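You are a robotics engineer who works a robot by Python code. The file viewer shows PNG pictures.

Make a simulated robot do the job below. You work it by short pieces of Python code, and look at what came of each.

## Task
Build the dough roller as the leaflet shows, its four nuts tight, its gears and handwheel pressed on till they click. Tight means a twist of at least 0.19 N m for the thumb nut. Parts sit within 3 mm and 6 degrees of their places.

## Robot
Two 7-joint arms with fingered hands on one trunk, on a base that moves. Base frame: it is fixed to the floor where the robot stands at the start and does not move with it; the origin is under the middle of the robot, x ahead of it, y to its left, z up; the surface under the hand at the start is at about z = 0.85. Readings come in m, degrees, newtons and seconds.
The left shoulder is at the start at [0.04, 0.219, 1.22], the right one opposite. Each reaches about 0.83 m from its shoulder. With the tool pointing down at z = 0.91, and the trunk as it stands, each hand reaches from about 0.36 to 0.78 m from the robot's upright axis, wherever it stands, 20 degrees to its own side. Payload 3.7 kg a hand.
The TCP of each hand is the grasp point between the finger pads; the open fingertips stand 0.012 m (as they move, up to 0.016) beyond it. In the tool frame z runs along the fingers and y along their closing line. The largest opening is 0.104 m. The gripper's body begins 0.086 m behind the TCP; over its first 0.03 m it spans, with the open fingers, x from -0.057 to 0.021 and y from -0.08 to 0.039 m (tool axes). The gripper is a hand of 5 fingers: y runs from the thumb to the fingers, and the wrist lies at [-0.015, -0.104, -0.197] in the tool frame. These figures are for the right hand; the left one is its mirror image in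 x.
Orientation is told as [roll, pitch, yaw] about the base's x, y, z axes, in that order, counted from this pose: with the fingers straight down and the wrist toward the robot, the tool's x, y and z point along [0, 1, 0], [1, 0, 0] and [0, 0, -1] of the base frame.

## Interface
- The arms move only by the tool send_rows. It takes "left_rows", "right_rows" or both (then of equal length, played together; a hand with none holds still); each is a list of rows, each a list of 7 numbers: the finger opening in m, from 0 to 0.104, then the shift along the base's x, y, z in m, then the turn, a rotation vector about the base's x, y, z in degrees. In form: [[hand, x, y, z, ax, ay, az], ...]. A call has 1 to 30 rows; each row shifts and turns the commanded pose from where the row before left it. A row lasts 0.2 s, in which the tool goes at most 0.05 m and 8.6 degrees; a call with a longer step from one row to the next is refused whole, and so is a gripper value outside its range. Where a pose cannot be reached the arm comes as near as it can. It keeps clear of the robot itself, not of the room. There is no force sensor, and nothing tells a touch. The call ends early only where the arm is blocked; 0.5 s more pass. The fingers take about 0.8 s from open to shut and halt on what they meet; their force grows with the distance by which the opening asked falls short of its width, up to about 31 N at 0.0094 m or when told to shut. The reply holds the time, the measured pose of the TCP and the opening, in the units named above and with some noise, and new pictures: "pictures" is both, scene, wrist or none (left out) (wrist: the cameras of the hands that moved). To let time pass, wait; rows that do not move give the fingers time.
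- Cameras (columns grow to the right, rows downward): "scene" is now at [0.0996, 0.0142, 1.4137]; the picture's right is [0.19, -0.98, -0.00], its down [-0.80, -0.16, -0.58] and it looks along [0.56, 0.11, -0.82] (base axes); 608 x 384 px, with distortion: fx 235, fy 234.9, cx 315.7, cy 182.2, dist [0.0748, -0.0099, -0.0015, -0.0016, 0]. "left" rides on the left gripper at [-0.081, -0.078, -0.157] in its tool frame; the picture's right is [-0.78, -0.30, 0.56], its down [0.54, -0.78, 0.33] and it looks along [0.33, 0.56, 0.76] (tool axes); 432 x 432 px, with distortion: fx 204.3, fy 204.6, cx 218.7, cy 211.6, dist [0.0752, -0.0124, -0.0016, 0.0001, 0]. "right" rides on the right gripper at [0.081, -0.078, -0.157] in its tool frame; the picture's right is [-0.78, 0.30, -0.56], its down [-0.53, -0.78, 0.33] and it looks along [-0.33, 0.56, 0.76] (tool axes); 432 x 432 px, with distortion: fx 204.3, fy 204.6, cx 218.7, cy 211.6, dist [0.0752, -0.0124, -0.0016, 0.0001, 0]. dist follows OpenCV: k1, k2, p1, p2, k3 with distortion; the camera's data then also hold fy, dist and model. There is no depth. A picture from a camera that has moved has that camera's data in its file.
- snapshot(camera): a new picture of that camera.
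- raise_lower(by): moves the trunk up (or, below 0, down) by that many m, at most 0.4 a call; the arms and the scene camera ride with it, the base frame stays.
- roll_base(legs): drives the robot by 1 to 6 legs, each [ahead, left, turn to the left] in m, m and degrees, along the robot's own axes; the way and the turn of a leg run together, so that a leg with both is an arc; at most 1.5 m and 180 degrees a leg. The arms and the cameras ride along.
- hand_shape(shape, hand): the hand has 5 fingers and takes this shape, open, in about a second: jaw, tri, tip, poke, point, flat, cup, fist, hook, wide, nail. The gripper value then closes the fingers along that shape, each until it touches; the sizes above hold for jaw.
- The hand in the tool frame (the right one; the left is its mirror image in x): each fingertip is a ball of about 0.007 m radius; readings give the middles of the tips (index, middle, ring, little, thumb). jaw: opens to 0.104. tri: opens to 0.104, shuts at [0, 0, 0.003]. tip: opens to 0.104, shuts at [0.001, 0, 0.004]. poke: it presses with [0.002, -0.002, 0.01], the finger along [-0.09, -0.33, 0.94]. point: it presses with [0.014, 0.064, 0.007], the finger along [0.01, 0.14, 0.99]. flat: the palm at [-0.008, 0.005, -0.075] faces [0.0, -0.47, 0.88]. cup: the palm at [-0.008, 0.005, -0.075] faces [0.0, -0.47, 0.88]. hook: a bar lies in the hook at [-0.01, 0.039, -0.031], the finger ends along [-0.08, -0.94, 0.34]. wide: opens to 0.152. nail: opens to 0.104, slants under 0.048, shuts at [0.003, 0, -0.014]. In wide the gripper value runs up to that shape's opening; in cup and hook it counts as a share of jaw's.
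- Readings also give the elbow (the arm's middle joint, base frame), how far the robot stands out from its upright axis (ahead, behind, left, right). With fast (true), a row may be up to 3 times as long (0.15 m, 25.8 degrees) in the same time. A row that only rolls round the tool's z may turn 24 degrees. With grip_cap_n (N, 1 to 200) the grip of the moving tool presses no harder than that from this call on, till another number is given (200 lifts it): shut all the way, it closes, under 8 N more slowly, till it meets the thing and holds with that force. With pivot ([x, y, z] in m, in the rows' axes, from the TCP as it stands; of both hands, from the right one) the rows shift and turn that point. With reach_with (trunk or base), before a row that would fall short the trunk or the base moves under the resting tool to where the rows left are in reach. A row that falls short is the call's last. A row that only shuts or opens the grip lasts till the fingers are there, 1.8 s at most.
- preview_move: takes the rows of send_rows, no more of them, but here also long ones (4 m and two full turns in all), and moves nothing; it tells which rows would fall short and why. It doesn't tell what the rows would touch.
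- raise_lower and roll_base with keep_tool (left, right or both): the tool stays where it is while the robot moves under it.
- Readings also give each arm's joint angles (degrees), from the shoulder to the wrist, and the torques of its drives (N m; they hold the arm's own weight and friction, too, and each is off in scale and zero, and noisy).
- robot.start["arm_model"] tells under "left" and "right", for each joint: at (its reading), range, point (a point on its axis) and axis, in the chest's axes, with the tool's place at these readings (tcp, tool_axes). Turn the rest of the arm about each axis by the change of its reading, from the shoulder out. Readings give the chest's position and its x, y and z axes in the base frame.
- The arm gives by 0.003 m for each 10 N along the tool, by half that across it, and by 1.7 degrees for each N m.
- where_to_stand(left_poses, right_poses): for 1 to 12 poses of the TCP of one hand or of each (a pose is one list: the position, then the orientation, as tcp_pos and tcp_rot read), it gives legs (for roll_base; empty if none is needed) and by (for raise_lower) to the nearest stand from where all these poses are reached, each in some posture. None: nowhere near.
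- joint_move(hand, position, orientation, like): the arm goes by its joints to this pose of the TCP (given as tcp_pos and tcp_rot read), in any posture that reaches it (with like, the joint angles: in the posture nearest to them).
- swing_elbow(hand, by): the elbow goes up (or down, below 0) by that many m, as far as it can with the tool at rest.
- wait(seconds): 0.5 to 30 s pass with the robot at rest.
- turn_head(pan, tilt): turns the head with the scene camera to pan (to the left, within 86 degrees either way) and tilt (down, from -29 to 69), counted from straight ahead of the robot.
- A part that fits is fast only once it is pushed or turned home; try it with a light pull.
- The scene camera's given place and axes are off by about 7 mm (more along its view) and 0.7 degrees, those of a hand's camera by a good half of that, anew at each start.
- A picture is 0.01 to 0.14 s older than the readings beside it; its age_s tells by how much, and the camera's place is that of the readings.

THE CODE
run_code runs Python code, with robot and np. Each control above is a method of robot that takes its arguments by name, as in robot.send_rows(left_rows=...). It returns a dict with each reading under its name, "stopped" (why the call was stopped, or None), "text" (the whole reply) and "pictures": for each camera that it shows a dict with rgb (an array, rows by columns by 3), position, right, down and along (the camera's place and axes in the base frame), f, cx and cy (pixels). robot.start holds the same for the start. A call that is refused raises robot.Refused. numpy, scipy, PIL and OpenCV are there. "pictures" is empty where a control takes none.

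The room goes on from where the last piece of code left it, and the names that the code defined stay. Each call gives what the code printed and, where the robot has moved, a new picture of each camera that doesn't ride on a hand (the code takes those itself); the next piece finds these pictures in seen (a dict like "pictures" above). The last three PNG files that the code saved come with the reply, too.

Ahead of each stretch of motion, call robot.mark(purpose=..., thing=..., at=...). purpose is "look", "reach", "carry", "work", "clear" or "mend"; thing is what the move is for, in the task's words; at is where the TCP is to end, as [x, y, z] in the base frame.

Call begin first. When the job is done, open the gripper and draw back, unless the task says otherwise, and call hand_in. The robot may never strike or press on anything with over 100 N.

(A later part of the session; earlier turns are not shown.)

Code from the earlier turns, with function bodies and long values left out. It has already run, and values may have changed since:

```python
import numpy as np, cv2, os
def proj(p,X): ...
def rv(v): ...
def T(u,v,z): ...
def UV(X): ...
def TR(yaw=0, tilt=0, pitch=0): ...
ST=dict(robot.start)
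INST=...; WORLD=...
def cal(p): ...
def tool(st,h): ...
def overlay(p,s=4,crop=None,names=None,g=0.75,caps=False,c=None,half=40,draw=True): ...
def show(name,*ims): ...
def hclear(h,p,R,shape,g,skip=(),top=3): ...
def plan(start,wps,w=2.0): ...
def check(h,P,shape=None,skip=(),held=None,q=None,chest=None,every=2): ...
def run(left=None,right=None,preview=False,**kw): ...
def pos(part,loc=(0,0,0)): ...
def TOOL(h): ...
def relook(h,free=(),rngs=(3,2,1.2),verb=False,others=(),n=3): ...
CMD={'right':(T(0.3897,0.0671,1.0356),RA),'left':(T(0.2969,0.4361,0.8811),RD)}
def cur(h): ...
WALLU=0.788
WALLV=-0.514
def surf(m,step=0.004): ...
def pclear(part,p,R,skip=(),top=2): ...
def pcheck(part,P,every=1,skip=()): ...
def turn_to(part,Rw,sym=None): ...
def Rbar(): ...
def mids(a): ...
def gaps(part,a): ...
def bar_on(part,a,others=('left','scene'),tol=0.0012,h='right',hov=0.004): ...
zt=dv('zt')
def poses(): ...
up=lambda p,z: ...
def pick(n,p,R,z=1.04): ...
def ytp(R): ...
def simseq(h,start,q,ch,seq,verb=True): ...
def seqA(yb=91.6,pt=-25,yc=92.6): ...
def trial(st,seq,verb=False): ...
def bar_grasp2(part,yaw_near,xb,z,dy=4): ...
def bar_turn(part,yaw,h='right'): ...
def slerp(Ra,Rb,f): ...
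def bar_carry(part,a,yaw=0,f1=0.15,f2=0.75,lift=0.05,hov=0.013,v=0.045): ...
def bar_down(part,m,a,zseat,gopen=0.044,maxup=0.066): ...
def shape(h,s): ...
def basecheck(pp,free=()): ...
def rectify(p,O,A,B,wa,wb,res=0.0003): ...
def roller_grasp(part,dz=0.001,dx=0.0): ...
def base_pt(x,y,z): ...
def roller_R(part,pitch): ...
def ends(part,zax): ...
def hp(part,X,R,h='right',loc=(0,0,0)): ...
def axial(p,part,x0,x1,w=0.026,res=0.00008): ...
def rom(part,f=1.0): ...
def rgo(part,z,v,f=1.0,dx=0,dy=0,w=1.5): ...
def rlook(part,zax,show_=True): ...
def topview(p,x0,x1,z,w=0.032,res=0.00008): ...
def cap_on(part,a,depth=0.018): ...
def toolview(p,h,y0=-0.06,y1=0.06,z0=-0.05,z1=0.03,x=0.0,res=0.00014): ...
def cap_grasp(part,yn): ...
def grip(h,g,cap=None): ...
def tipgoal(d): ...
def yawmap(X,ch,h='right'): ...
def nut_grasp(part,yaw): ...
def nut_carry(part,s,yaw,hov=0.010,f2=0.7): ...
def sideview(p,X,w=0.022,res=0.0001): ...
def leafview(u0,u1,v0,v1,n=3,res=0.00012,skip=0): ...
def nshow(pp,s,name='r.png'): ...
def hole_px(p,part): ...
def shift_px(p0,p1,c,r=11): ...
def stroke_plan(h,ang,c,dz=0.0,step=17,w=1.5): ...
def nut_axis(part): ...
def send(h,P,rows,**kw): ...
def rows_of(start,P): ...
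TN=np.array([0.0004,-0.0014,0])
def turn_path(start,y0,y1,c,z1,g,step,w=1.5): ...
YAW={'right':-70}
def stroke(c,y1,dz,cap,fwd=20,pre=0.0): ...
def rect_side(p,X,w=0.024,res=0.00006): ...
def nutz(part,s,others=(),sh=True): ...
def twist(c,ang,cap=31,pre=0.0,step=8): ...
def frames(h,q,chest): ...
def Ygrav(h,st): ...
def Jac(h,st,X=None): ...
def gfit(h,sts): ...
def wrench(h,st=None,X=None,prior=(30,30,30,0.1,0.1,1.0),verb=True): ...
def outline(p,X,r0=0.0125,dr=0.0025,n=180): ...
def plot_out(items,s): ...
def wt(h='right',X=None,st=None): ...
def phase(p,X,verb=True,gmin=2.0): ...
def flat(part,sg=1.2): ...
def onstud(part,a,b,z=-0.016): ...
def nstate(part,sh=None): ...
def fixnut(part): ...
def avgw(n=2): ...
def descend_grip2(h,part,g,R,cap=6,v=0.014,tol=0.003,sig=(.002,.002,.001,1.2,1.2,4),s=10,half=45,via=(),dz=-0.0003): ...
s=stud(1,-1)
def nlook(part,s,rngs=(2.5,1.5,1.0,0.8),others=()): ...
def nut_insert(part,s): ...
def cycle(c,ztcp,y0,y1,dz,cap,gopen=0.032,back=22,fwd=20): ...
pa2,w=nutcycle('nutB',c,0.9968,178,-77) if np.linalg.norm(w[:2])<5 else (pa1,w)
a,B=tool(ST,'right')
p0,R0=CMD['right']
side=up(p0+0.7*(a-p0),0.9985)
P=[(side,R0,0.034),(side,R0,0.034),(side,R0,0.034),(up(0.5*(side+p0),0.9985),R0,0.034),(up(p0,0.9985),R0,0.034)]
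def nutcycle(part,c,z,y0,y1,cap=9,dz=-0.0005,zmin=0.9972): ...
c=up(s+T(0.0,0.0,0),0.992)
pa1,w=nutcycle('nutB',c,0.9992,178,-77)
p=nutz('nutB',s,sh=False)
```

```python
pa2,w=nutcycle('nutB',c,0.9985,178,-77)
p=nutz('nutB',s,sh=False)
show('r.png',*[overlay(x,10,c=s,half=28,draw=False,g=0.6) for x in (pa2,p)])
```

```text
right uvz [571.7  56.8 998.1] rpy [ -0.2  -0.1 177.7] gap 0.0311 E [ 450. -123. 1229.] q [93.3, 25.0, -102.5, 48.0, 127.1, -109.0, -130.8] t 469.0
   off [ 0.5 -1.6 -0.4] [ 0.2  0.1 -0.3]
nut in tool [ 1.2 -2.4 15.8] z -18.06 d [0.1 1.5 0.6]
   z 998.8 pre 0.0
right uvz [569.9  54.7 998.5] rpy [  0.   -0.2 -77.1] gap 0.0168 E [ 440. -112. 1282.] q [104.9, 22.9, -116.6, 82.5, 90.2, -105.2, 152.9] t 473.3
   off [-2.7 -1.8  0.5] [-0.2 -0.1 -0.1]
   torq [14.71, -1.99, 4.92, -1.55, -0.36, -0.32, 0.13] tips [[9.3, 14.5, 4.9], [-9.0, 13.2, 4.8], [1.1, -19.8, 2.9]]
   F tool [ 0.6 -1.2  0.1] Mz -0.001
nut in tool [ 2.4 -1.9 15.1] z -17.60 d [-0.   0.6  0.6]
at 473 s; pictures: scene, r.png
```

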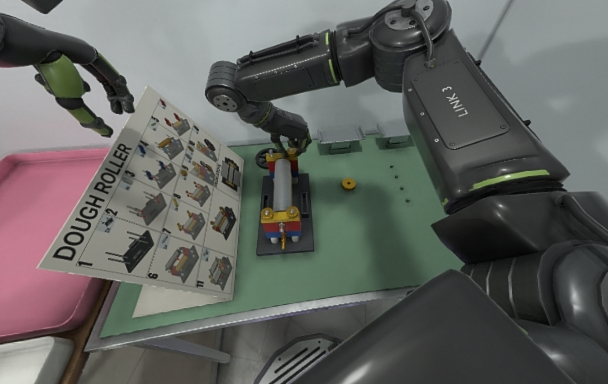

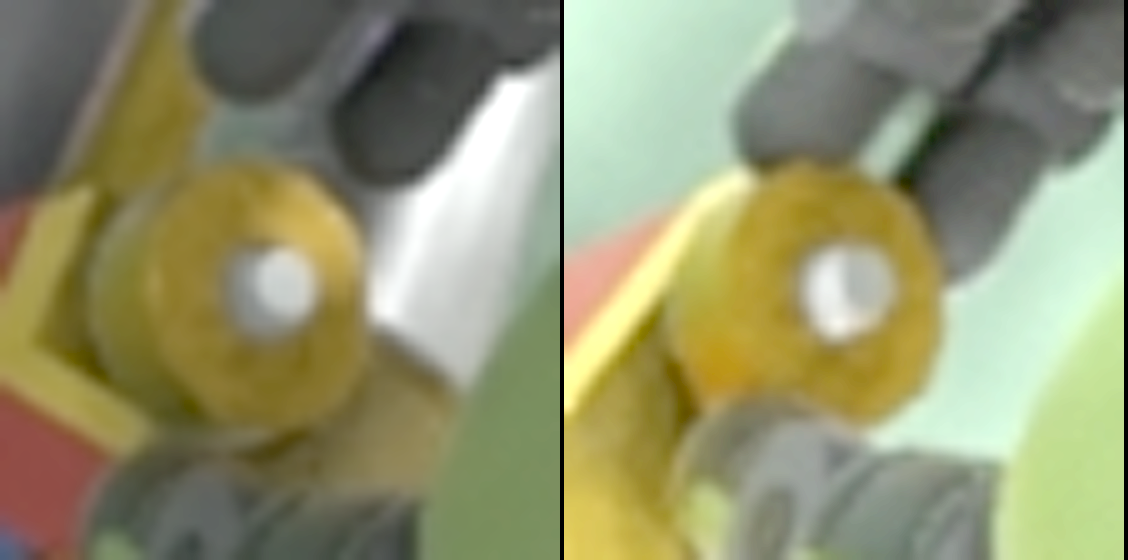

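```python
fixnut('nutB'); c=up(s+T(0.0004,0.0003,0),0.992)
cycle(c,0.9975,150,0,0,20); wt(X=up(s,0.992)); po=nstate('nutB'); ims=[overlay(po,8,c=s,half=28,draw=False,g=0.6)]
def rundown(part,first=-50):
    ang=first
    while YAW['right']>-70:
        twist(c,max(ang,-77-YAW['right']),cap=20,step=14); w=wt(X=up(s,0.992)); p1=nstate(part); ims.append(overlay(p1,8,c=s,half=28,draw=False,g=0.6)); ang=-36
        if w[5]<-0.13 or np.linalg.norm(w[:2])>5.5: break
    show('r.png',*ims[-4:]); print(YAW)
rundown('nutB')
```

```text
right uvz [571.3  59.6 999.5] rpy [ -0.2  -0.4 149.9] gap 0.0326 E [ 441. -174. 1205.] q [88.2, 34.6, -90.1, 57.3, 125.5, -97.7, -103.7] t 477.3
   off [-0.8  0.3  2. ] [ 0.3  0.3 -0.1]
   F tool [0.1 0.5 1.3] Mz -0.062
   nut in tool [ 0.8 -2.2 17.3] phase: too few 4
right uvz [574.4  58.8 998.8] rpy [-0.1 -0.2 99.8] gap 0.0138 E [ 413. -265. 1217.] q [90.8, 52.4, -94.4, 84.4, 120.4, -62.0, -54.7] t 479.3
   off [ 1.2 -1.   1.3] [ 0.2 -0.  -0.2]
   torq [12.63, -0.49, 6.63, 1.92, 1.09, -0.07, 0.31] tips [[9.2, 12.5, 4.4], [-10.0, 10.6, 3.1], [-1.9, -17.4, 2.8]]
   F tool [ 3.5  0.2 -0.9] Mz -0.021
   nut in tool [ 1.8 -1.  17.2] phase: too few 0
right uvz [573.5  57.5 998.3] rpy [ 0.1 -0.5 63.7] gap 0.0133 E [ 395. -296. 1238.] q [98.6, 58.6, -104.8, 102.2, 92.1, -44.2, 1.0] t 480.6
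   off [-0.6 -1.9  0.8] [ 0.5 -0.  -0.3]
   torq [10.89, -3.28, 6.03, 2.86, 0.86, 0.78, 0.4] tips [[9.2, 12.5, 4.4], [-10.0, 10.6, 3.1], [-2.4, -19.4, 2.7]]
   F tool [5.1 0.5 1.3] Mz -0.079
   nut in tool [ 1.9 -1.6 16.2] phase: too few 10
right uvz [575.6  55.7 998.9] rpy [ 0.5 -0.4 27.8] gap 0.0131 E [ 400. -285. 1245.] q [100.8, 56.1, -107.2, 112.5, 59.7, -57.9, 61.5] t 481.9
   off [ 1.1 -2.9  1.4] [ 0.6 -0.  -0.2]
   torq [10.5, -3.73, 6.54, 1.61, 0.11, 0.71, 0.38] tips [[10.5, 12.9, 4.0], [-10.0, 10.6, 3.1], [-0.6, -17.5, 3.5]]
   F tool [ 3.2 -1.7  0.1] Mz -0.206
   nut in tool [ 3.2 -0.9 16.7] phase 14.5 amp 0.09 arc 54 rms 0.05
{'right': 28}
at 482 s; pictures: scene, r.png
```

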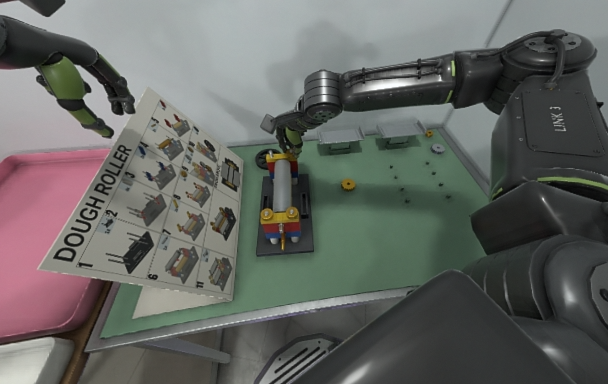

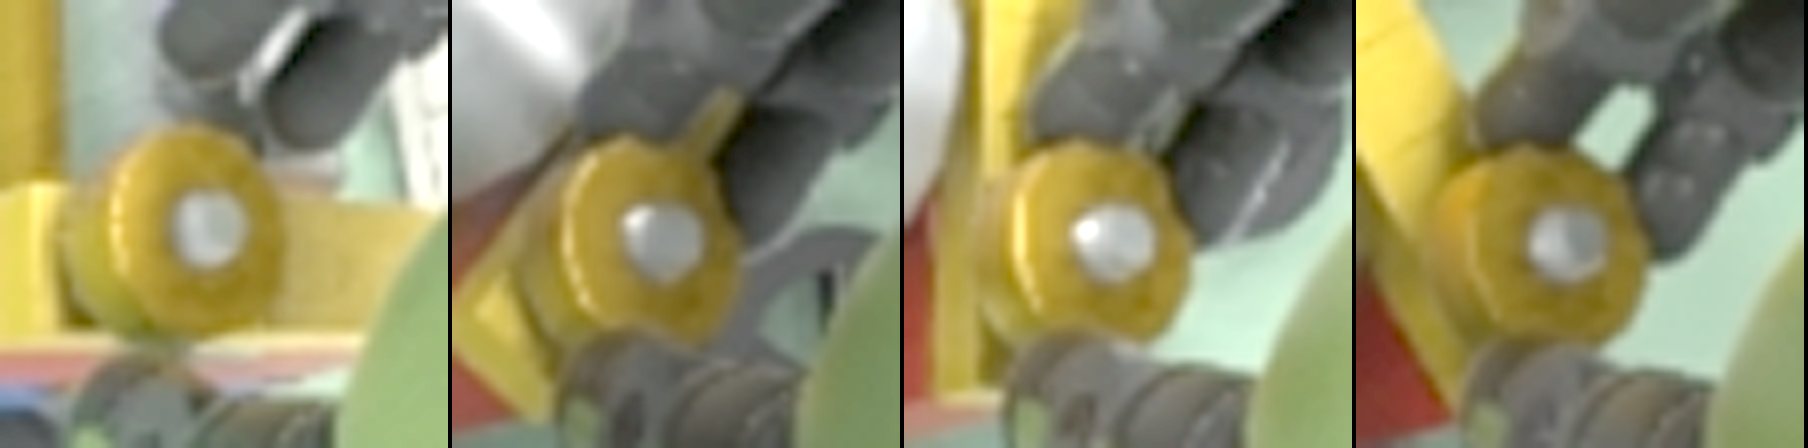

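```python
def regrip(part,ztcp=0.9963,tn=(0.0006,-0.0014),k=0.8):
    a,B=TOOL('right'); p0,R0=CMD['right']; grip('right',0.032); p=relook('right',[],rngs=(4,3,2,1.2)); a,B=TOOL('right'); e=B.T@(pos(part)-a)
    sh=k*(B[:,0]*(e[0]-tn[0])+B[:,1]*(e[1]-tn[1])); sh[2]=ztcp-a[2]; print('   nut in tool',(e*1e3).round(1),'shift',(UV(sh)*1e3).round(1),end=' '); phase(p,s+[0,0,-0.0043]); wt(X=up(s,0.992)); return sh
def tighten(part,sh,steps=(-22,-13,-13,-13,-13,-13),cap=21,goal=0.31):
    global c
    out=[]; st=cur('right'); P=[(st[0]+sh,st[1],st[2])]
    if np.linalg.norm(sh)>0.0008: send('right',P,rows_of(st,P))
    c=up(CMD['right'][0]+CMD['right'][1]@TN,0.992); n=0
    for ang in steps:
        if YAW['right']+ang<-80: break
        twist(c,ang,cap=cap,step=8); w=wt(X=up(s,0.992)); p1=nstate(part); out.append(overlay(p1,8,c=s,half=28,draw=False,g=0.6)); n+=w[5]<-goal
        if n>=1 or np.linalg.norm(w[:2])>7.5: break
    show('r.png',*out[-4:]); print(YAW)
sh=regrip('nutB'); tighten('nutB',sh)
```

```text
right uvz [574.1  56.7 997.9] rpy [ 0.4 -0.1 27.7] gap 0.0348 E [ 401. -286. 1248.] q [100.7, 55.6, -107.2, 112.4, 59.8, -58.2, 61.6] t 483.2
   tips [[0.0093, 0.0225, 0.0036], [-0.0085, 0.0236, 0.0043], [-0.0249, -0.0061, -0.0585], [-0.0361, -0.0089, -0.0637], [-0.0002, -0.0239, 0.003]]
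   nut in tool [ 0.5 -0.7 16.4] shift [ 0.5  0.2 -1.8] phase 14.4 amp 0.11 arc 158 rms 0.10
   F tool [0.1 0.2 0.6] Mz 0.028
right uvz [574.1  57.5 997.2] rpy [ 0.3 -0.1 27.7] gap 0.0335 E [ 402. -284. 1244.] q [100.5, 55.4, -107.2, 112.2, 59.7, -58.1, 61.7] t 483.7
   off [-0.9 -1.3  1.5] [ 0.3  0.1 -0.3]
right uvz [573.9  57.8 997.1] rpy [ 0.  -0.1  6. ] gap 0.0148 E [ 416. -252. 1249.] q [100.2, 49.4, -107.0, 113.1, 54.4, -74.0, 87.3] t 485.8
   off [-1.1 -0.4  1.4] [ 0.  -0.1 -0. ]
   torq [11.14, 0.1, 5.58, -0.14, -0.24, -0.65, 0.07] tips [[8.6, 11.2, 3.6], [-7.5, 14.7, 3.8], [-4.1, -18.5, 2.3]]
   F tool [-3.3 -2.4 -0.9] Mz -0.085
   nut in tool [-0.3 -1.2 14.9] phase 9.9 amp 0.10 arc 66 rms 0.06
right uvz [574.4  56.9 997.3] rpy [-0.2 -0.2 -6.9] gap 0.0137 E [ 425. -233. 1252.] q [99.3, 45.4, -105.8, 111.2, 55.3, -83.4, 99.0] t 486.8
   off [-0.5 -1.   1.6] [-0.2 -0.2  0.1]
   torq [12.17, -0.62, 5.91, -0.08, -0.57, -0.56, 0.26] tips [[8.6, 11.2, 3.6], [-6.8, 13.1, 3.9], [-2.2, -19.1, 2.8]]
   F tool [-1.7 -0.6 -1. ] Mz -0.236
   nut in tool [-0.4 -1.2 15.2] phase 28.5 amp 0.15 arc 80 rms 0.09
right uvz [575.   57.3 997.9] rpy [  0.1   0.  -19.8] gap 0.0142 E [ 431. -210. 1251.] q [100.5, 41.0, -106.3, 108.0, 59.4, -90.8, 110.3] t 487.8
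   off [ 0.2 -0.3  2.2] [ 0.1 -0.   0.2]
   torq [13.21, -0.84, 5.7, -0.45, -0.83, -0.7, 0.27] tips [[8.1, 10.5, 4.1], [-6.8, 13.1, 3.9], [-1.1, -20.1, 2.3]]
   F tool [-1.3  0.8 -1.2] Mz -0.205
   nut in tool [-0.2 -1.9 15.2] phase 15.9 amp 0.13 arc 74 rms 0.06
right uvz [581.2  56.3 996.7] rpy [  0.3  -0.2 -33.3] gap 0.0119 E [ 439. -188. 1250.] q [99.2, 37.0, -104.7, 103.3, 62.6, -98.4, 120.7] t 488.9
   off [ 6.7 -1.1  1. ] [ 0.2 -0.3 -0.3]
   torq [12.62, -2.56, 5.8, 3.96, 1.69, -1.5, -0.3] tips [[8.5, 6.1, 2.2], [-8.9, 9.5, 1.9], [14.7, 1.1, -5.5]]
   F tool [-10.3  -9.9  -5.6] Mz -0.074
   nut in tool [-3.4 -7.5 14.4] phase: too few 3
{'right': -33}
at 489 s; pictures: scene, r.png
```

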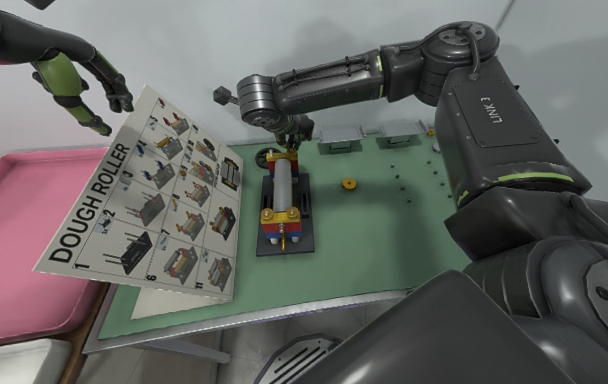

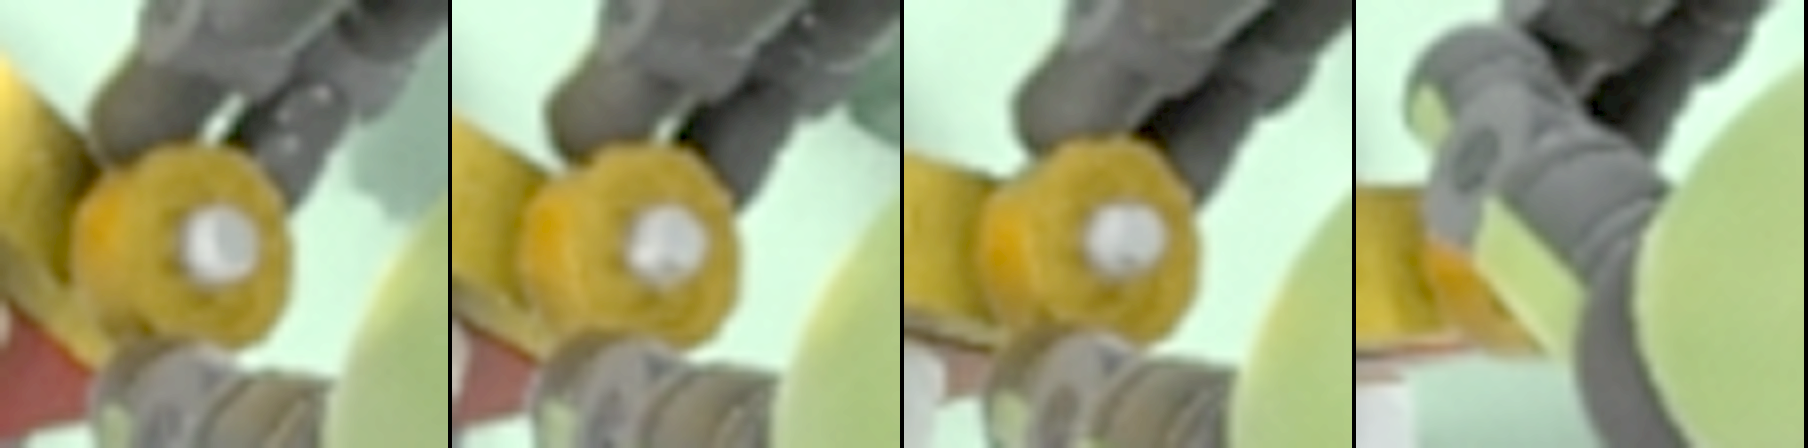

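```python
robot.mark(purpose='mend',thing='thumb nut',at=[float(x) for x in up(s,0.997)])
a,B=tool(ST,'right'); p0,R0=CMD['right']; side=up(a,p0[2]+0.004); c=up(s+T(0.0008,0.0008,0),0.992)
P=[(up(0.5*(side+p0),p0[2]+0.001),R0,0.0),(side,R0,0.0),(up(side,1.009),R0,0.034),(up(side,1.015),R0,0.034),(up(side,1.016),R0,0.034),(up(0.5*(side+c),1.016),rv([0,0,6])@R0,0.034)]
P+=plan(P[-1],[dict(p=up(c-TR(0)@TN,1.012),R=TR(-5),v=0.02,a=8),dict(p=up(c-TR(15)@TN,0.9955),R=TR(15),v=0.008,a=8)],w=1.5)
send('right',P,rows_of(cur('right'),P),grip_cap_n=10); YAW['right']=15; wt(X=up(s,0.992)); print(ST['robot x, y, heading'])
po=nstate('nutB'); show('r.png',overlay(po,12,c=s,half=30,g=0.6))
```

```text
right uvz [575.1  56.3 997.4] rpy [-0.1  0.1 14.9] gap 0.0344 E [ 409. -266. 1247.] q [100.2, 52.4, -106.3, 112.9, 56.1, -67.8, 76.5] t 491.9
   off [ 0.2 -2.4  1.9] [-0.1  0.  -0.1]
   F tool [0.2 0.7 0.5] Mz -0.049
[0.005, 0.07, 31.5]
   nut in tool [ 1.8 -2.1 15. ] phase 9.2 amp 0.20 arc 140 rms 0.09
at 492 s; pictures: scene, r.png
```

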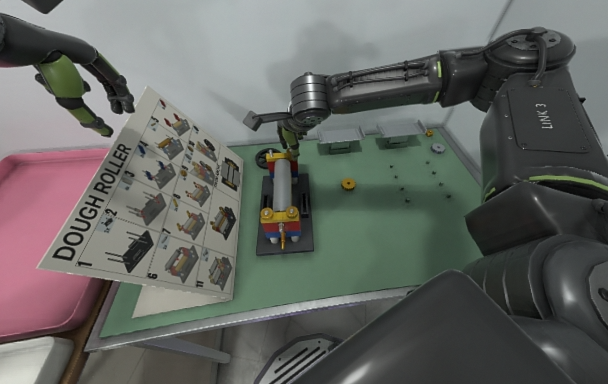

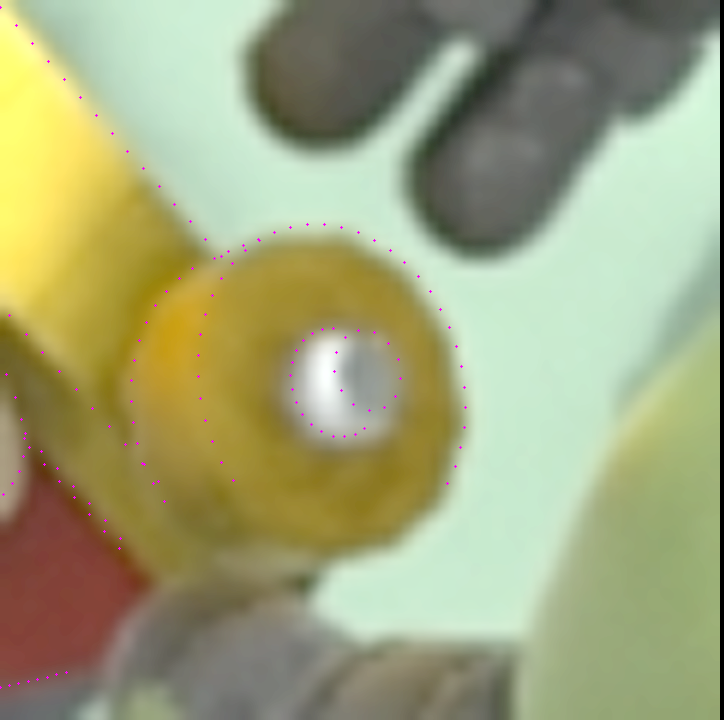

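```python
robot.mark(purpose='work',thing='thumb nut',at=[float(x) for x in up(s,0.996)])
tighten('nutB',np.array([0,0,-0.0018])+TOOL('right')[1][:,0]*0.0003,steps=(-22,-11,-11))
```

```text
right uvz [574.6  56.7 997. ] rpy [ 0.   0.1 14.8] gap 0.0344 E [ 410. -267. 1245.] q [100.0, 52.4, -106.3, 113.0, 55.9, -67.8, 76.9] t 492.4
   off [-0.3 -2.3  3.3] [-0.   0.1 -0.2]
right uvz [574.4  56.7 996.6] rpy [-0.2 -0.1 -6.9] gap 0.0138 E [ 427. -234. 1247.] q [100.3, 45.4, -106.4, 111.2, 56.0, -83.1, 99.0] t 494.5
   off [-0.4 -1.8  2.9] [-0.2 -0.1  0.1]
   torq [11.86, -1.25, 5.16, -0.54, -0.58, -0.35, 0.17] tips [[10.5, 11.5, 4.3], [-11.0, 11.1, 3.2], [-5.3, -18.9, 2.1]]
   F tool [-0.9  0.6  1.4] Mz -0.107
   nut in tool [ 0.3 -1.4 13.6] phase 5.3 amp 0.14 arc 80 rms 0.17
right uvz [574.4  56.2 996.1] rpy [  0.   -0.1 -17.6] gap 0.0131 E [ 433. -213. 1249.] q [99.4, 41.9, -105.2, 108.8, 58.0, -90.4, 108.4] t 495.6
   off [-0.2 -2.   2.4] [-0.  -0.1  0.4]
   torq [12.43, -1.59, 5.34, 0.64, -0.24, -0.07, 0.17] tips [[10.5, 11.5, 4.3], [-10.5, 12.1, 4.5], [-0.2, -19.1, 2.7]]
   F tool [-0.1 -1.6  1. ] Mz -0.078
   nut in tool [ 0.6 -1.1 13.1] phase 7.7 amp 0.13 arc 66 rms 0.07
right uvz [581.2  57.4 995.5] rpy [  0.2  -0.1 -29.4] gap 0.0072 E [ 440. -191. 1244.] q [98.2, 38.2, -103.8, 104.5, 60.6, -97.0, 117.4] t 496.8
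   off [ 6.8 -0.6  1.8] [ 0.2 -0.2 -0.4]
   torq [11.3, -2.52, 4.84, 4.22, 2.28, -1.1, -0.41] tips [[7.9, 4.9, 2.7], [-8.3, 8.5, 3.2], [13.0, 1.0, -2.5]]
   F tool [-10.  -11.9  -2.2] Mz 0.034
   nut in tool [-3.9 -6.7 13. ] phase: too few 0
{'right': -29}
at 497 s; pictures: scene, r.png
```

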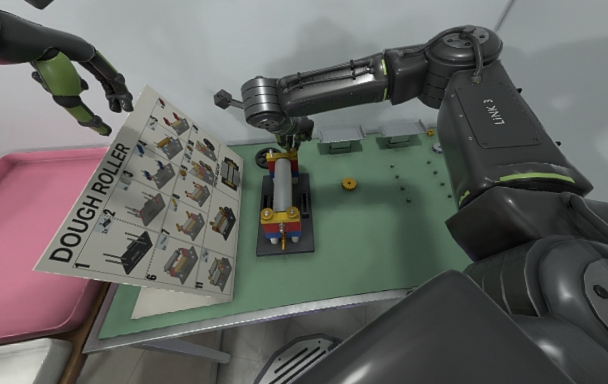

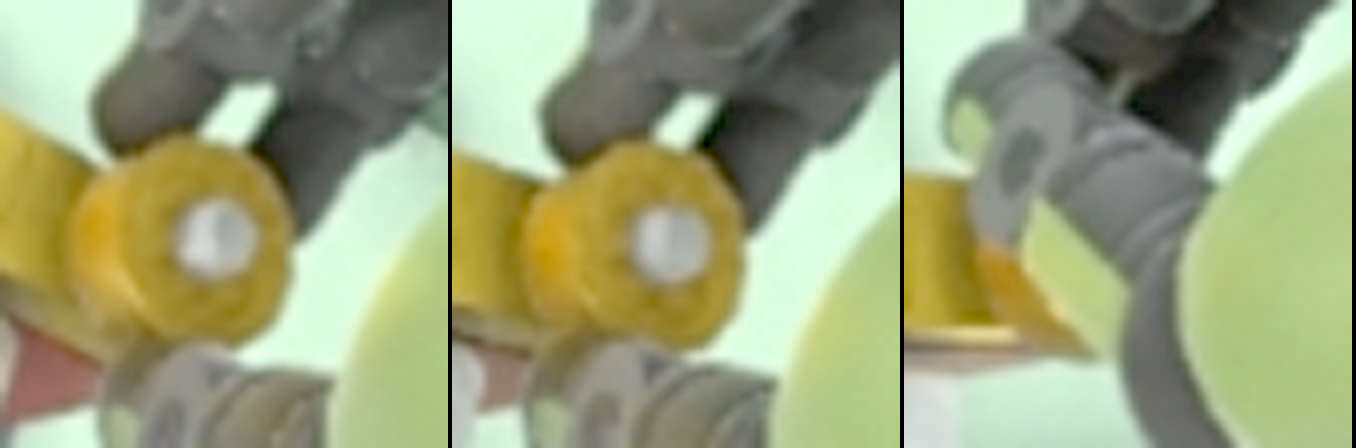

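```python
robot.mark(purpose='mend',thing='thumb nut',at=[float(x) for x in up(s,0.997)])
def escape(yaw,z=0.9945,tn=np.array([0.002,-0.0014,0]),dc=T(0.0008,0.0018,0)):
    a,B=tool(ST,'right'); p0,R0=CMD['right']; side=up(a,p0[2]+0.004); c=up(s+dc,0.992); y0=YAW['right']
    P=[(up(0.5*(side+p0),p0[2]+0.001),R0,0.0),(side,R0,0.0),(up(side,1.009),R0,0.034),(up(side,1.015),R0,0.034),(up(side,1.016),R0,0.034),(up(0.5*(side+c),1.016),R0,0.034)]
    ym=0.5*(y0+yaw); P+=plan(P[-1],[dict(p=up(c-TR(ym)@tn,1.012),R=TR(ym),v=0.02,a=8),dict(p=up(c-TR(yaw)@tn,z),R=TR(yaw),v=0.008,a=8)],w=1.5)
    send('right',P,rows_of(cur('right'),P),grip_cap_n=10); YAW['right']=yaw; wt(X=up(s,0.992)); print(ST['robot x, y, heading'])
escape(-35)
po=nstate('nutB'); show('r.png',overlay(po,12,c=s,half=30,g=0.6))
```

```text
right uvz [572.5  55.5 997.5] rpy [ -0.1   0.2 -35.2] gap 0.0336 E [ 440. -185. 1244.] q [96.9, 36.5, -103.1, 102.7, 62.3, -100.1, 121.9] t 499.3
   off [-0.9 -1.8  3. ] [-0.   0.2 -0.2]
   F tool [0.7 0.7 1. ] Mz -0.058
[0.005, 0.07, 31.5]
   nut in tool [ 0.9 -1.1 15. ] phase 10.1 amp 0.17 arc 158 rms 0.07
at 499 s; pictures: scene, r.png
```

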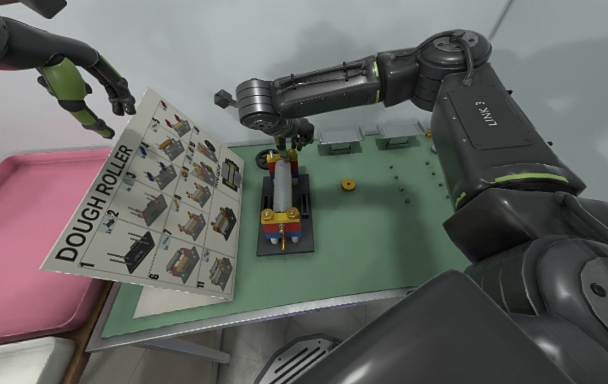

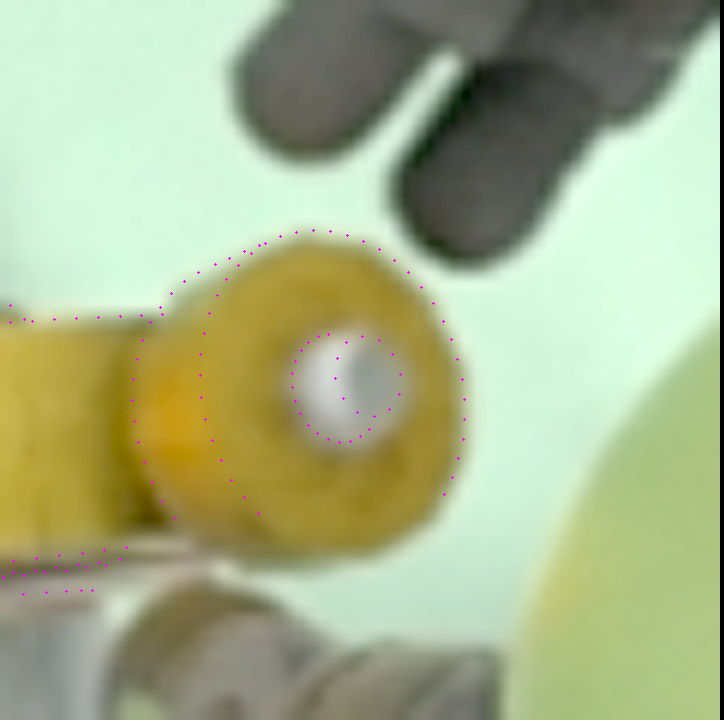

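```python
robot.mark(purpose='work',thing='thumb nut',at=[float(x) for x in up(s,0.996)])
tighten('nutB',np.array([0,0,-0.0015])-TOOL('right')[1][:,0]*0.0012,steps=(-16,-6,-6,-6),cap=24,goal=0.33)
```

```text
right uvz [572.3  55.3 995.5] rpy [  0.    0.  -35.1] gap 0.0336 E [ 440. -186. 1243.] q [96.8, 36.7, -103.2, 103.0, 62.1, -100.1, 122.2] t 499.9
   off [-0.5 -1.1  2.5] [-0.  -0.  -0.1]
right uvz [572.5  56.  994.2] rpy [  0.2  -0.1 -50.8] gap 0.0155 E [ 443. -159. 1254.] q [99.7, 31.3, -106.9, 96.3, 70.9, -104.2, 135.1] t 502.0
   off [ 0.1 -0.1  1.2] [ 0.1 -0.2  0.2]
   torq [13.83, -0.58, 4.39, 0.17, 0.3, -1.2, 0.01] tips [[9.8, 13.5, 3.6], [-10.1, 15.5, 3.9], [-4.0, -17.1, 2.3]]
   F tool [-4.7 -0.1 -0.4] Mz -0.071
   nut in tool [ 0.9  0.  12.9] phase: too few 2
right uvz [571.3  55.2 994.9] rpy [  0.   -0.2 -56.6] gap 0.0131 E [ 443. -144. 1263.] q [100.6, 29.5, -109.2, 93.7, 74.7, -104.4, 139.8] t 502.9
   off [-1.  -0.8  1.9] [-0.1 -0.1  0.4]
   torq [13.63, -0.3, 4.22, -0.83, -0.33, -1.18, 0.17] tips [[10.9, 13.3, 4.3], [-8.8, 12.1, 3.4], [-2.8, -16.6, 2.1]]
   F tool [-2.   2.2  0.4] Mz -0.109
   nut in tool [ 2.8 -0.5 12.9] phase: too few 7
right uvz [571.3  55.3 994.7] rpy [ -0.   -0.2 -62.7] gap 0.0139 E [ 443. -135. 1273.] q [102.5, 27.1, -112.4, 90.4, 79.7, -104.0, 144.2] t 503.9
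   off [-0.9 -0.7  1.7] [-0.2 -0.1  0.3]
   torq [13.88, -0.42, 4.83, -0.63, -0.4, -0.71, 0.36] tips [[10.9, 13.3, 4.3], [-8.1, 13.0, 2.7], [-4.2, -17.2, 2.7]]
   F tool [-0.2  0.6  0.4] Mz -0.254
   nut in tool [ 2.6 -0.6 12.5] phase 12.2 amp 0.10 arc 32 rms 0.03
right uvz [571.8  56.4 993.5] rpy [  0.1  -0.3 -68. ] gap 0.0136 E [ 445. -130. 1276.] q [103.5, 25.4, -113.9, 87.5, 83.5, -104.6, 147.7] t 504.9
   off [-0.2  0.3  0.5] [-0.2 -0.2  1. ]
   torq [15.52, 0.08, 4.67, -1.24, -0.41, -0.64, 0.53] tips [[6.7, 15.3, 3.8], [-9.3, 12.1, 3.3], [-3.1, -17.5, 2.4]]
   F tool [ 0.6  0.3 -0.4] Mz -0.445
   nut in tool [ 2.  -0.6 12.4] phase 9.2 amp 0.13 arc 44 rms 0.04
{'right': -69}
at 505 s; pictures: scene, r.png
```

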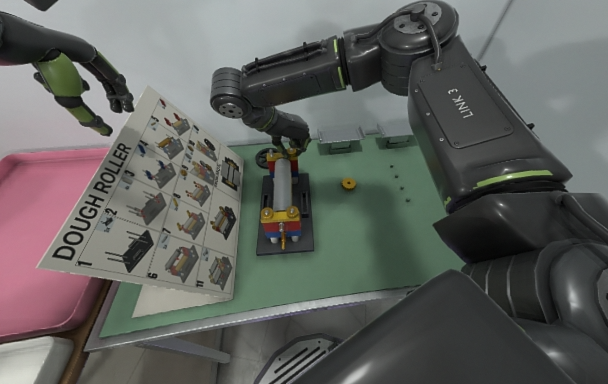

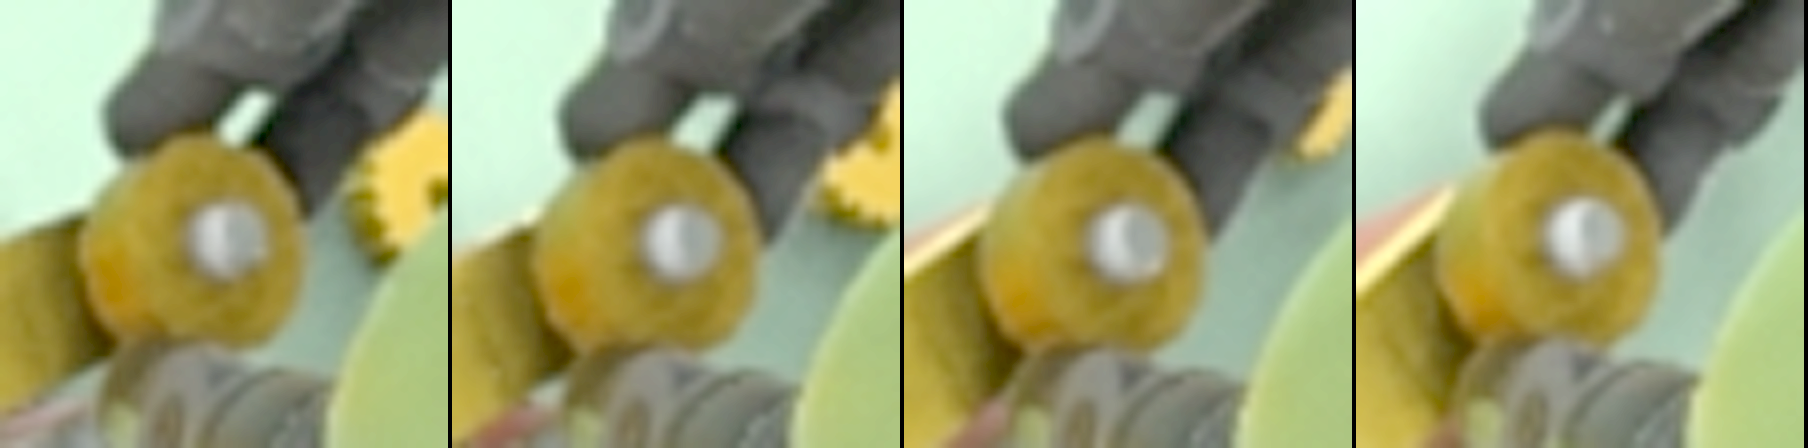

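```python
robot.mark(purpose='clear',thing='thumb nut',at=[float(x) for x in up(s,1.04)])
grip('right',0.036,6); wt(X=up(s,0.992)); po=nstate('nutB')
for yaw in (-55,-50,-45,-40):
    g,R=nut_grasp('nutD',yaw); print(yaw,hclear('right',g,R,'tri',0.036,skip=('nutD','mat','table'),top=5))
g,R=nut_grasp('nutD',-48); p0,R0=CMD['right']
P=plan(cur('right'),[dict(p=p0+[0,0,0.022],v=0.02),dict(p=up(p0+(g-p0)*0.05,1.045),v=0.035),dict(p=up(p0+(g-p0)*0.5,1.045)+T(-0.02,0,0),R=TR(-55),v=0.048,a=8),dict(p=up(g,1.0)+T(-0.045,0.02,0),R=R,v=0.045,a=8),dict(p=g+T(-0.015,0.006,0.05),R=R,v=0.025)],w=2.2)
check('right',P,skip=('nutD','mat'))
run(right=P,preview=True)
```

```text
right uvz [571.2  56.9 995.9] rpy [  0.   -0.3 -68.8] gap 0.0399 E [ 442. -126. 1276.] q [103.6, 25.3, -113.7, 87.0, 84.0, -104.9, 147.8] t 506.2
   tips [[0.008, 0.0258, 0.0044], [-0.0092, 0.0246, 0.0036], [-0.0257, -0.0071, -0.0578], [-0.0362, -0.0076, -0.0636], [0.001, -0.0309, 0.0029]]
   F tool [0.7 0.1 2.5] Mz 0.007
   nut in tool [ 2.1 -0.8 14.2] phase 11.3 amp 0.04 arc 88 rms 0.09
-55 [(14.4, 'wallB', 'ix1'), (20.2, 'wallR', 'mid1'), (23.5, 'tray2', 'thb0'), (36.6, 'gearS', 'thb2'), (160.5, 'tray1', 'cam')]
-50 [(11.7, 'wallB', 'ix1'), (19.3, 'wallR', 'lit1'), (24.8, 'tray2', 'thb0'), (34.7, 'gearS', 'thb2'), (158.5, 'tray1', 'cam')]
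-45 [(9.3, 'wallB', 'ix1'), (17.5, 'wallR', 'lit1'), (26.3, 'tray2', 'thb0'), (32.9, 'gearS', 'thb2'), (157.9, 'tray1', 'cam')]
-40 [(7.2, 'wallB', 'ix1'), (16.0, 'wallR', 'lit1'), (27.8, 'tray2', 'thb0'), (31.1, 'gearS', 'thb2'), (158.1, 'tray1', 'cam')]
0 [572.  56. 998.] g36 E [ 441. -123. 1274.] q [ 103.   25. -114.   86.   84. -105.  147.] arm [186. 329. 222. 293. 152.] [(5.1, 'nutB', 'thb2'), (6.0, 'silver', 'thb2')] 
2 [ 578.   35. 1033.] g36 E [ 436. -146. 1292.] q [ 108.   29. -113.   88.   85. -107.  143.] arm [223. 306. 217. 306. 182.] [(22.1, 'base', 'thb2'), (26.5, 'nutB', 'thb2')] 
4 [ 598.  -46. 1045.] g36 E [ 419. -221. 1298.] q [ 112.   42. -116.   95.   79. -104.  133.] arm [302. 231. 204. 306. 192.] [(76.5, 'nutB', 'thb2'), (81.9, 'base', 'thb2')] 
6 [ 619. -140. 1045.] g36 E [ 384. -296. 1286.] q [ 116.   57. -120.   99.   70.  -98.  117.] arm [388. 156. 191. 306. 215.] [(103.6, 'tray1', 'ix2'), (120.6, 'wallB', 'cam')] 
8 [ 641. -230. 1038.] g36 E [ 347. -346. 1266.] q [ 119.   69. -123.   96.   63.  -90.  101.] arm [436. 106. 176. 306. 262.] [(92.0, 'tray2', 'ix2'), (104.6, 'wallB', 'ix1')] 
10 [ 661. -316. 1021.] g36 E [ 321. -372. 1247.] q [ 119.   76. -124.   87.   60.  -80.   87.] arm [436.  80. 159. 305. 317.] [(81.1, 'tray2', 'mid2'), (82.7, 'wallB', 'ix1')] 
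12 [ 682. -398. 1003.] g36 E [ 314. -378. 1238.] q [ 116.   78. -126.   72.   63.  -67.   72.] arm [436.  74. 142. 298. 382.] [(57.9, 'tray2', 'thb2'), (61.1, 'wallB', 'ix1')] 
14 [ 700. -429.  965.] g36 E [ 334. -363. 1233.] q [ 108.   74. -127.   60.   70.  -56.   67.] arm [436.  89. 124. 261. 395.] [(32.3, 'wallR', 'lit1'), (34.3, 'tray2', 'thb2')] 
16 [ 715. -436.  927.] g36 E [ 358. -342. 1220.] q [  98.   69. -128.   51.   77.  -48.   66.] arm [436. 101. 109. 222. 388.] [(25.5, 'wallR', 'lit1'), (27.7, 'wallB', 'ix1')] 
17 [ 717. -437.  921.] g36 E [ 361. -338. 1217.] q [  97.   68. -128.   49.   78.  -47.   65.] arm [436. 100. 107. 217. 388.] [(24.5, 'wallR', 'lit1'), (25.7, 'wallB', 'ix1')] 
18 rows: every row is in reach
at 506 s; pictures: scene
```

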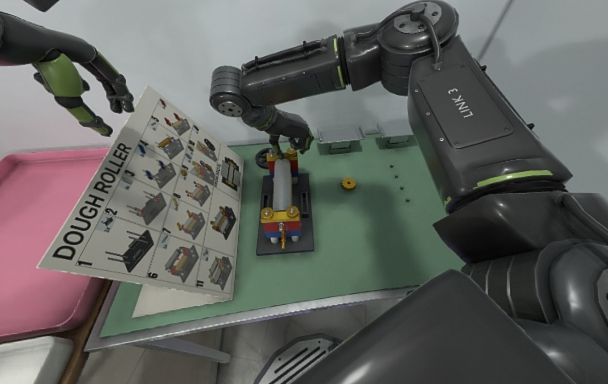

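```python
g,R=nut_grasp('nutD',-52); robot.mark(purpose='reach',thing='thumb nut',at=[float(x) for x in g])
P=plan(cur('right'),[dict(p=p0+[0,0,0.022],v=0.02),dict(p=up(p0+(g-p0)*0.05,1.045),v=0.035),dict(p=up(p0+(g-p0)*0.5,1.045)+T(-0.02,0,0),R=TR(-57),v=0.048,a=8),dict(p=up(g,1.0)+T(-0.045,0.02,0),R=R,v=0.045,a=8),dict(p=g+T(-0.016,0.006,0.05),R=R,v=0.025)],w=2.2)
run(right=P,grip_cap_n=6)
p=relook('right',['nutD'],rngs=(4,3,2,1.2),verb=True)
g,R=nut_grasp('nutD',-52); a,B=TOOL('right'); print('goal in tool',(B.T@(g-a)*1e3).round(1),hclear('right',g,R,'tri',0.036,skip=('nutD','mat','table')))
im=overlay(p,3.5); q_=cal(p)
for A_,B_ in ((T(WALLU,-0.3,zt),T(WALLU,WALLV,zt)),(T(WALLU,WALLV,zt),T(0.5,WALLV,zt)),(T(WALLU,WALLV,zt),T(WALLU,WALLV,zt+0.15))):
    for f in np.linspace(0,1,40):
        uv=proj(q_,(A_+(B_-A_)*f)[None])[0]; cv2.circle(im,(int((uv[0]+.5)*3.5),int((uv[1]+.5)*3.5)),2,(255,0,0),-1)
show('r.png',im)
```

```text
right uvz [ 713.  -436.6  923.6] rpy [ -0.    0.2 -51.9] gap 0.0349 E [ 355. -345. 1218.] q [94.4, 69.6, -120.5, 51.6, 71.5, -52.1, 70.3] t 510.8
   off [-2.5  0.1  2.2] [0.1 0.1 0.1]
nutD uvz [ 729.3 -440.7  856.8] rpy [-0. -0. -0.] sd [0.21 0.23 0.  ] [0. 0. 0.] n 63 mad 0.29
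goal in tool [ 9.8 16.2 52.3] [(13.7, 'wallB', 'ix1'), (20.5, 'wallR', 'lit1'), (23.9, 'tray2', 'thb0')]
at 511 s; pictures: scene, r.png
```

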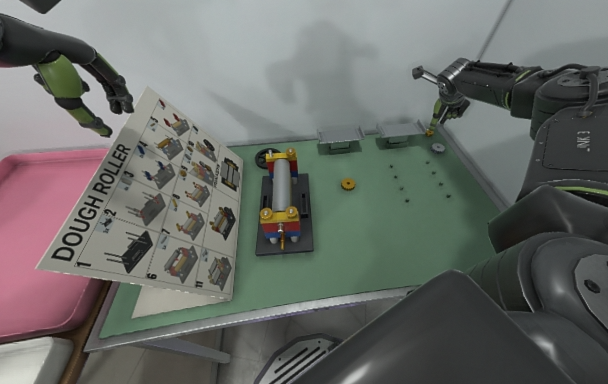

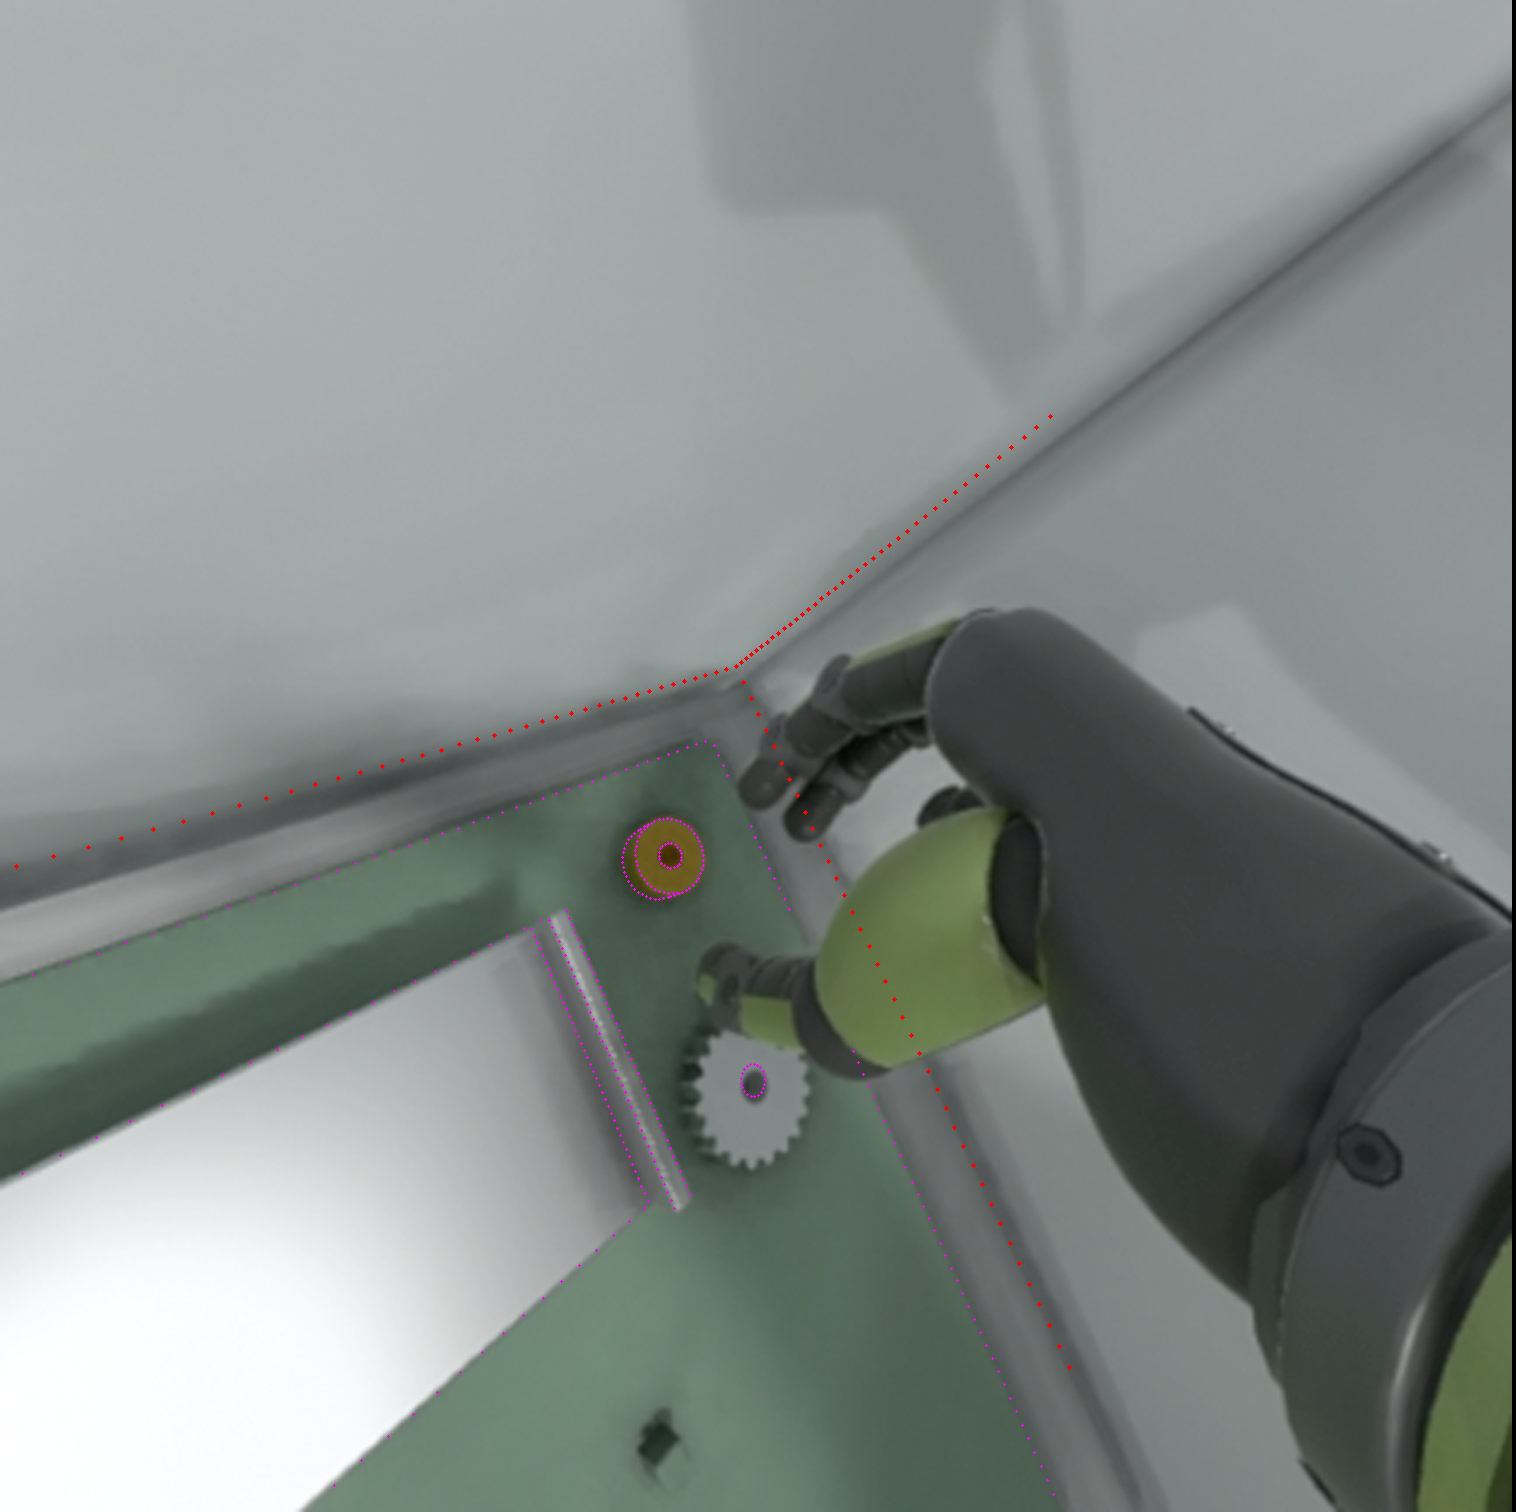

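```python
pGS=p
q=descend_grip2('right','nutD',g,R,via=[dict(p=g+[0,0,0.02],R=R,v=0.014)],dz=-0.0002,tol=0.0035); wt()
```

```text
right uvz [ 731.  -444.7  871.3] rpy [ -0.    0.2 -51.8] gap 0.0349 E [ 386. -309. 1175.] q [80.3, 60.4, -116.4, 33.3, 82.7, -44.0, 62.4] t 512.3
   off [ 0.4 -1.6  0.3] [0.1 0.1 0.2]
goal in tool [ 1.8 -1.9  1.2]
right uvz [ 730.5 -446.   873.1] rpy [ -0.    0.3 -51.8] gap 0.017 E [ 386. -309. 1175.] q [80.3, 60.5, -116.5, 33.3, 82.6, -44.0, 62.6] t 513.8
   tips [[0.0089, 0.0182, 0.0035], [-0.0088, 0.0153, 0.0037], [-0.0252, -0.0067, -0.0599], [-0.0362, -0.0079, -0.0665], [0.0007, -0.0171, 0.0024]]
nutD in tool [ 2.24 -3.59 16.08] z axis [-0.002 -0.006 -1.   ] x axis [ 0.786  0.618 -0.006]
nutD in tool [ 2.   -4.2  16.09] z axis [-0.002 -0.008 -1.   ] x axis [ 0.786  0.618 -0.007]
   F tool [ 0.1 -1.4 -2. ] Mz 0.063
at 514 s; pictures: scene, r.png
```

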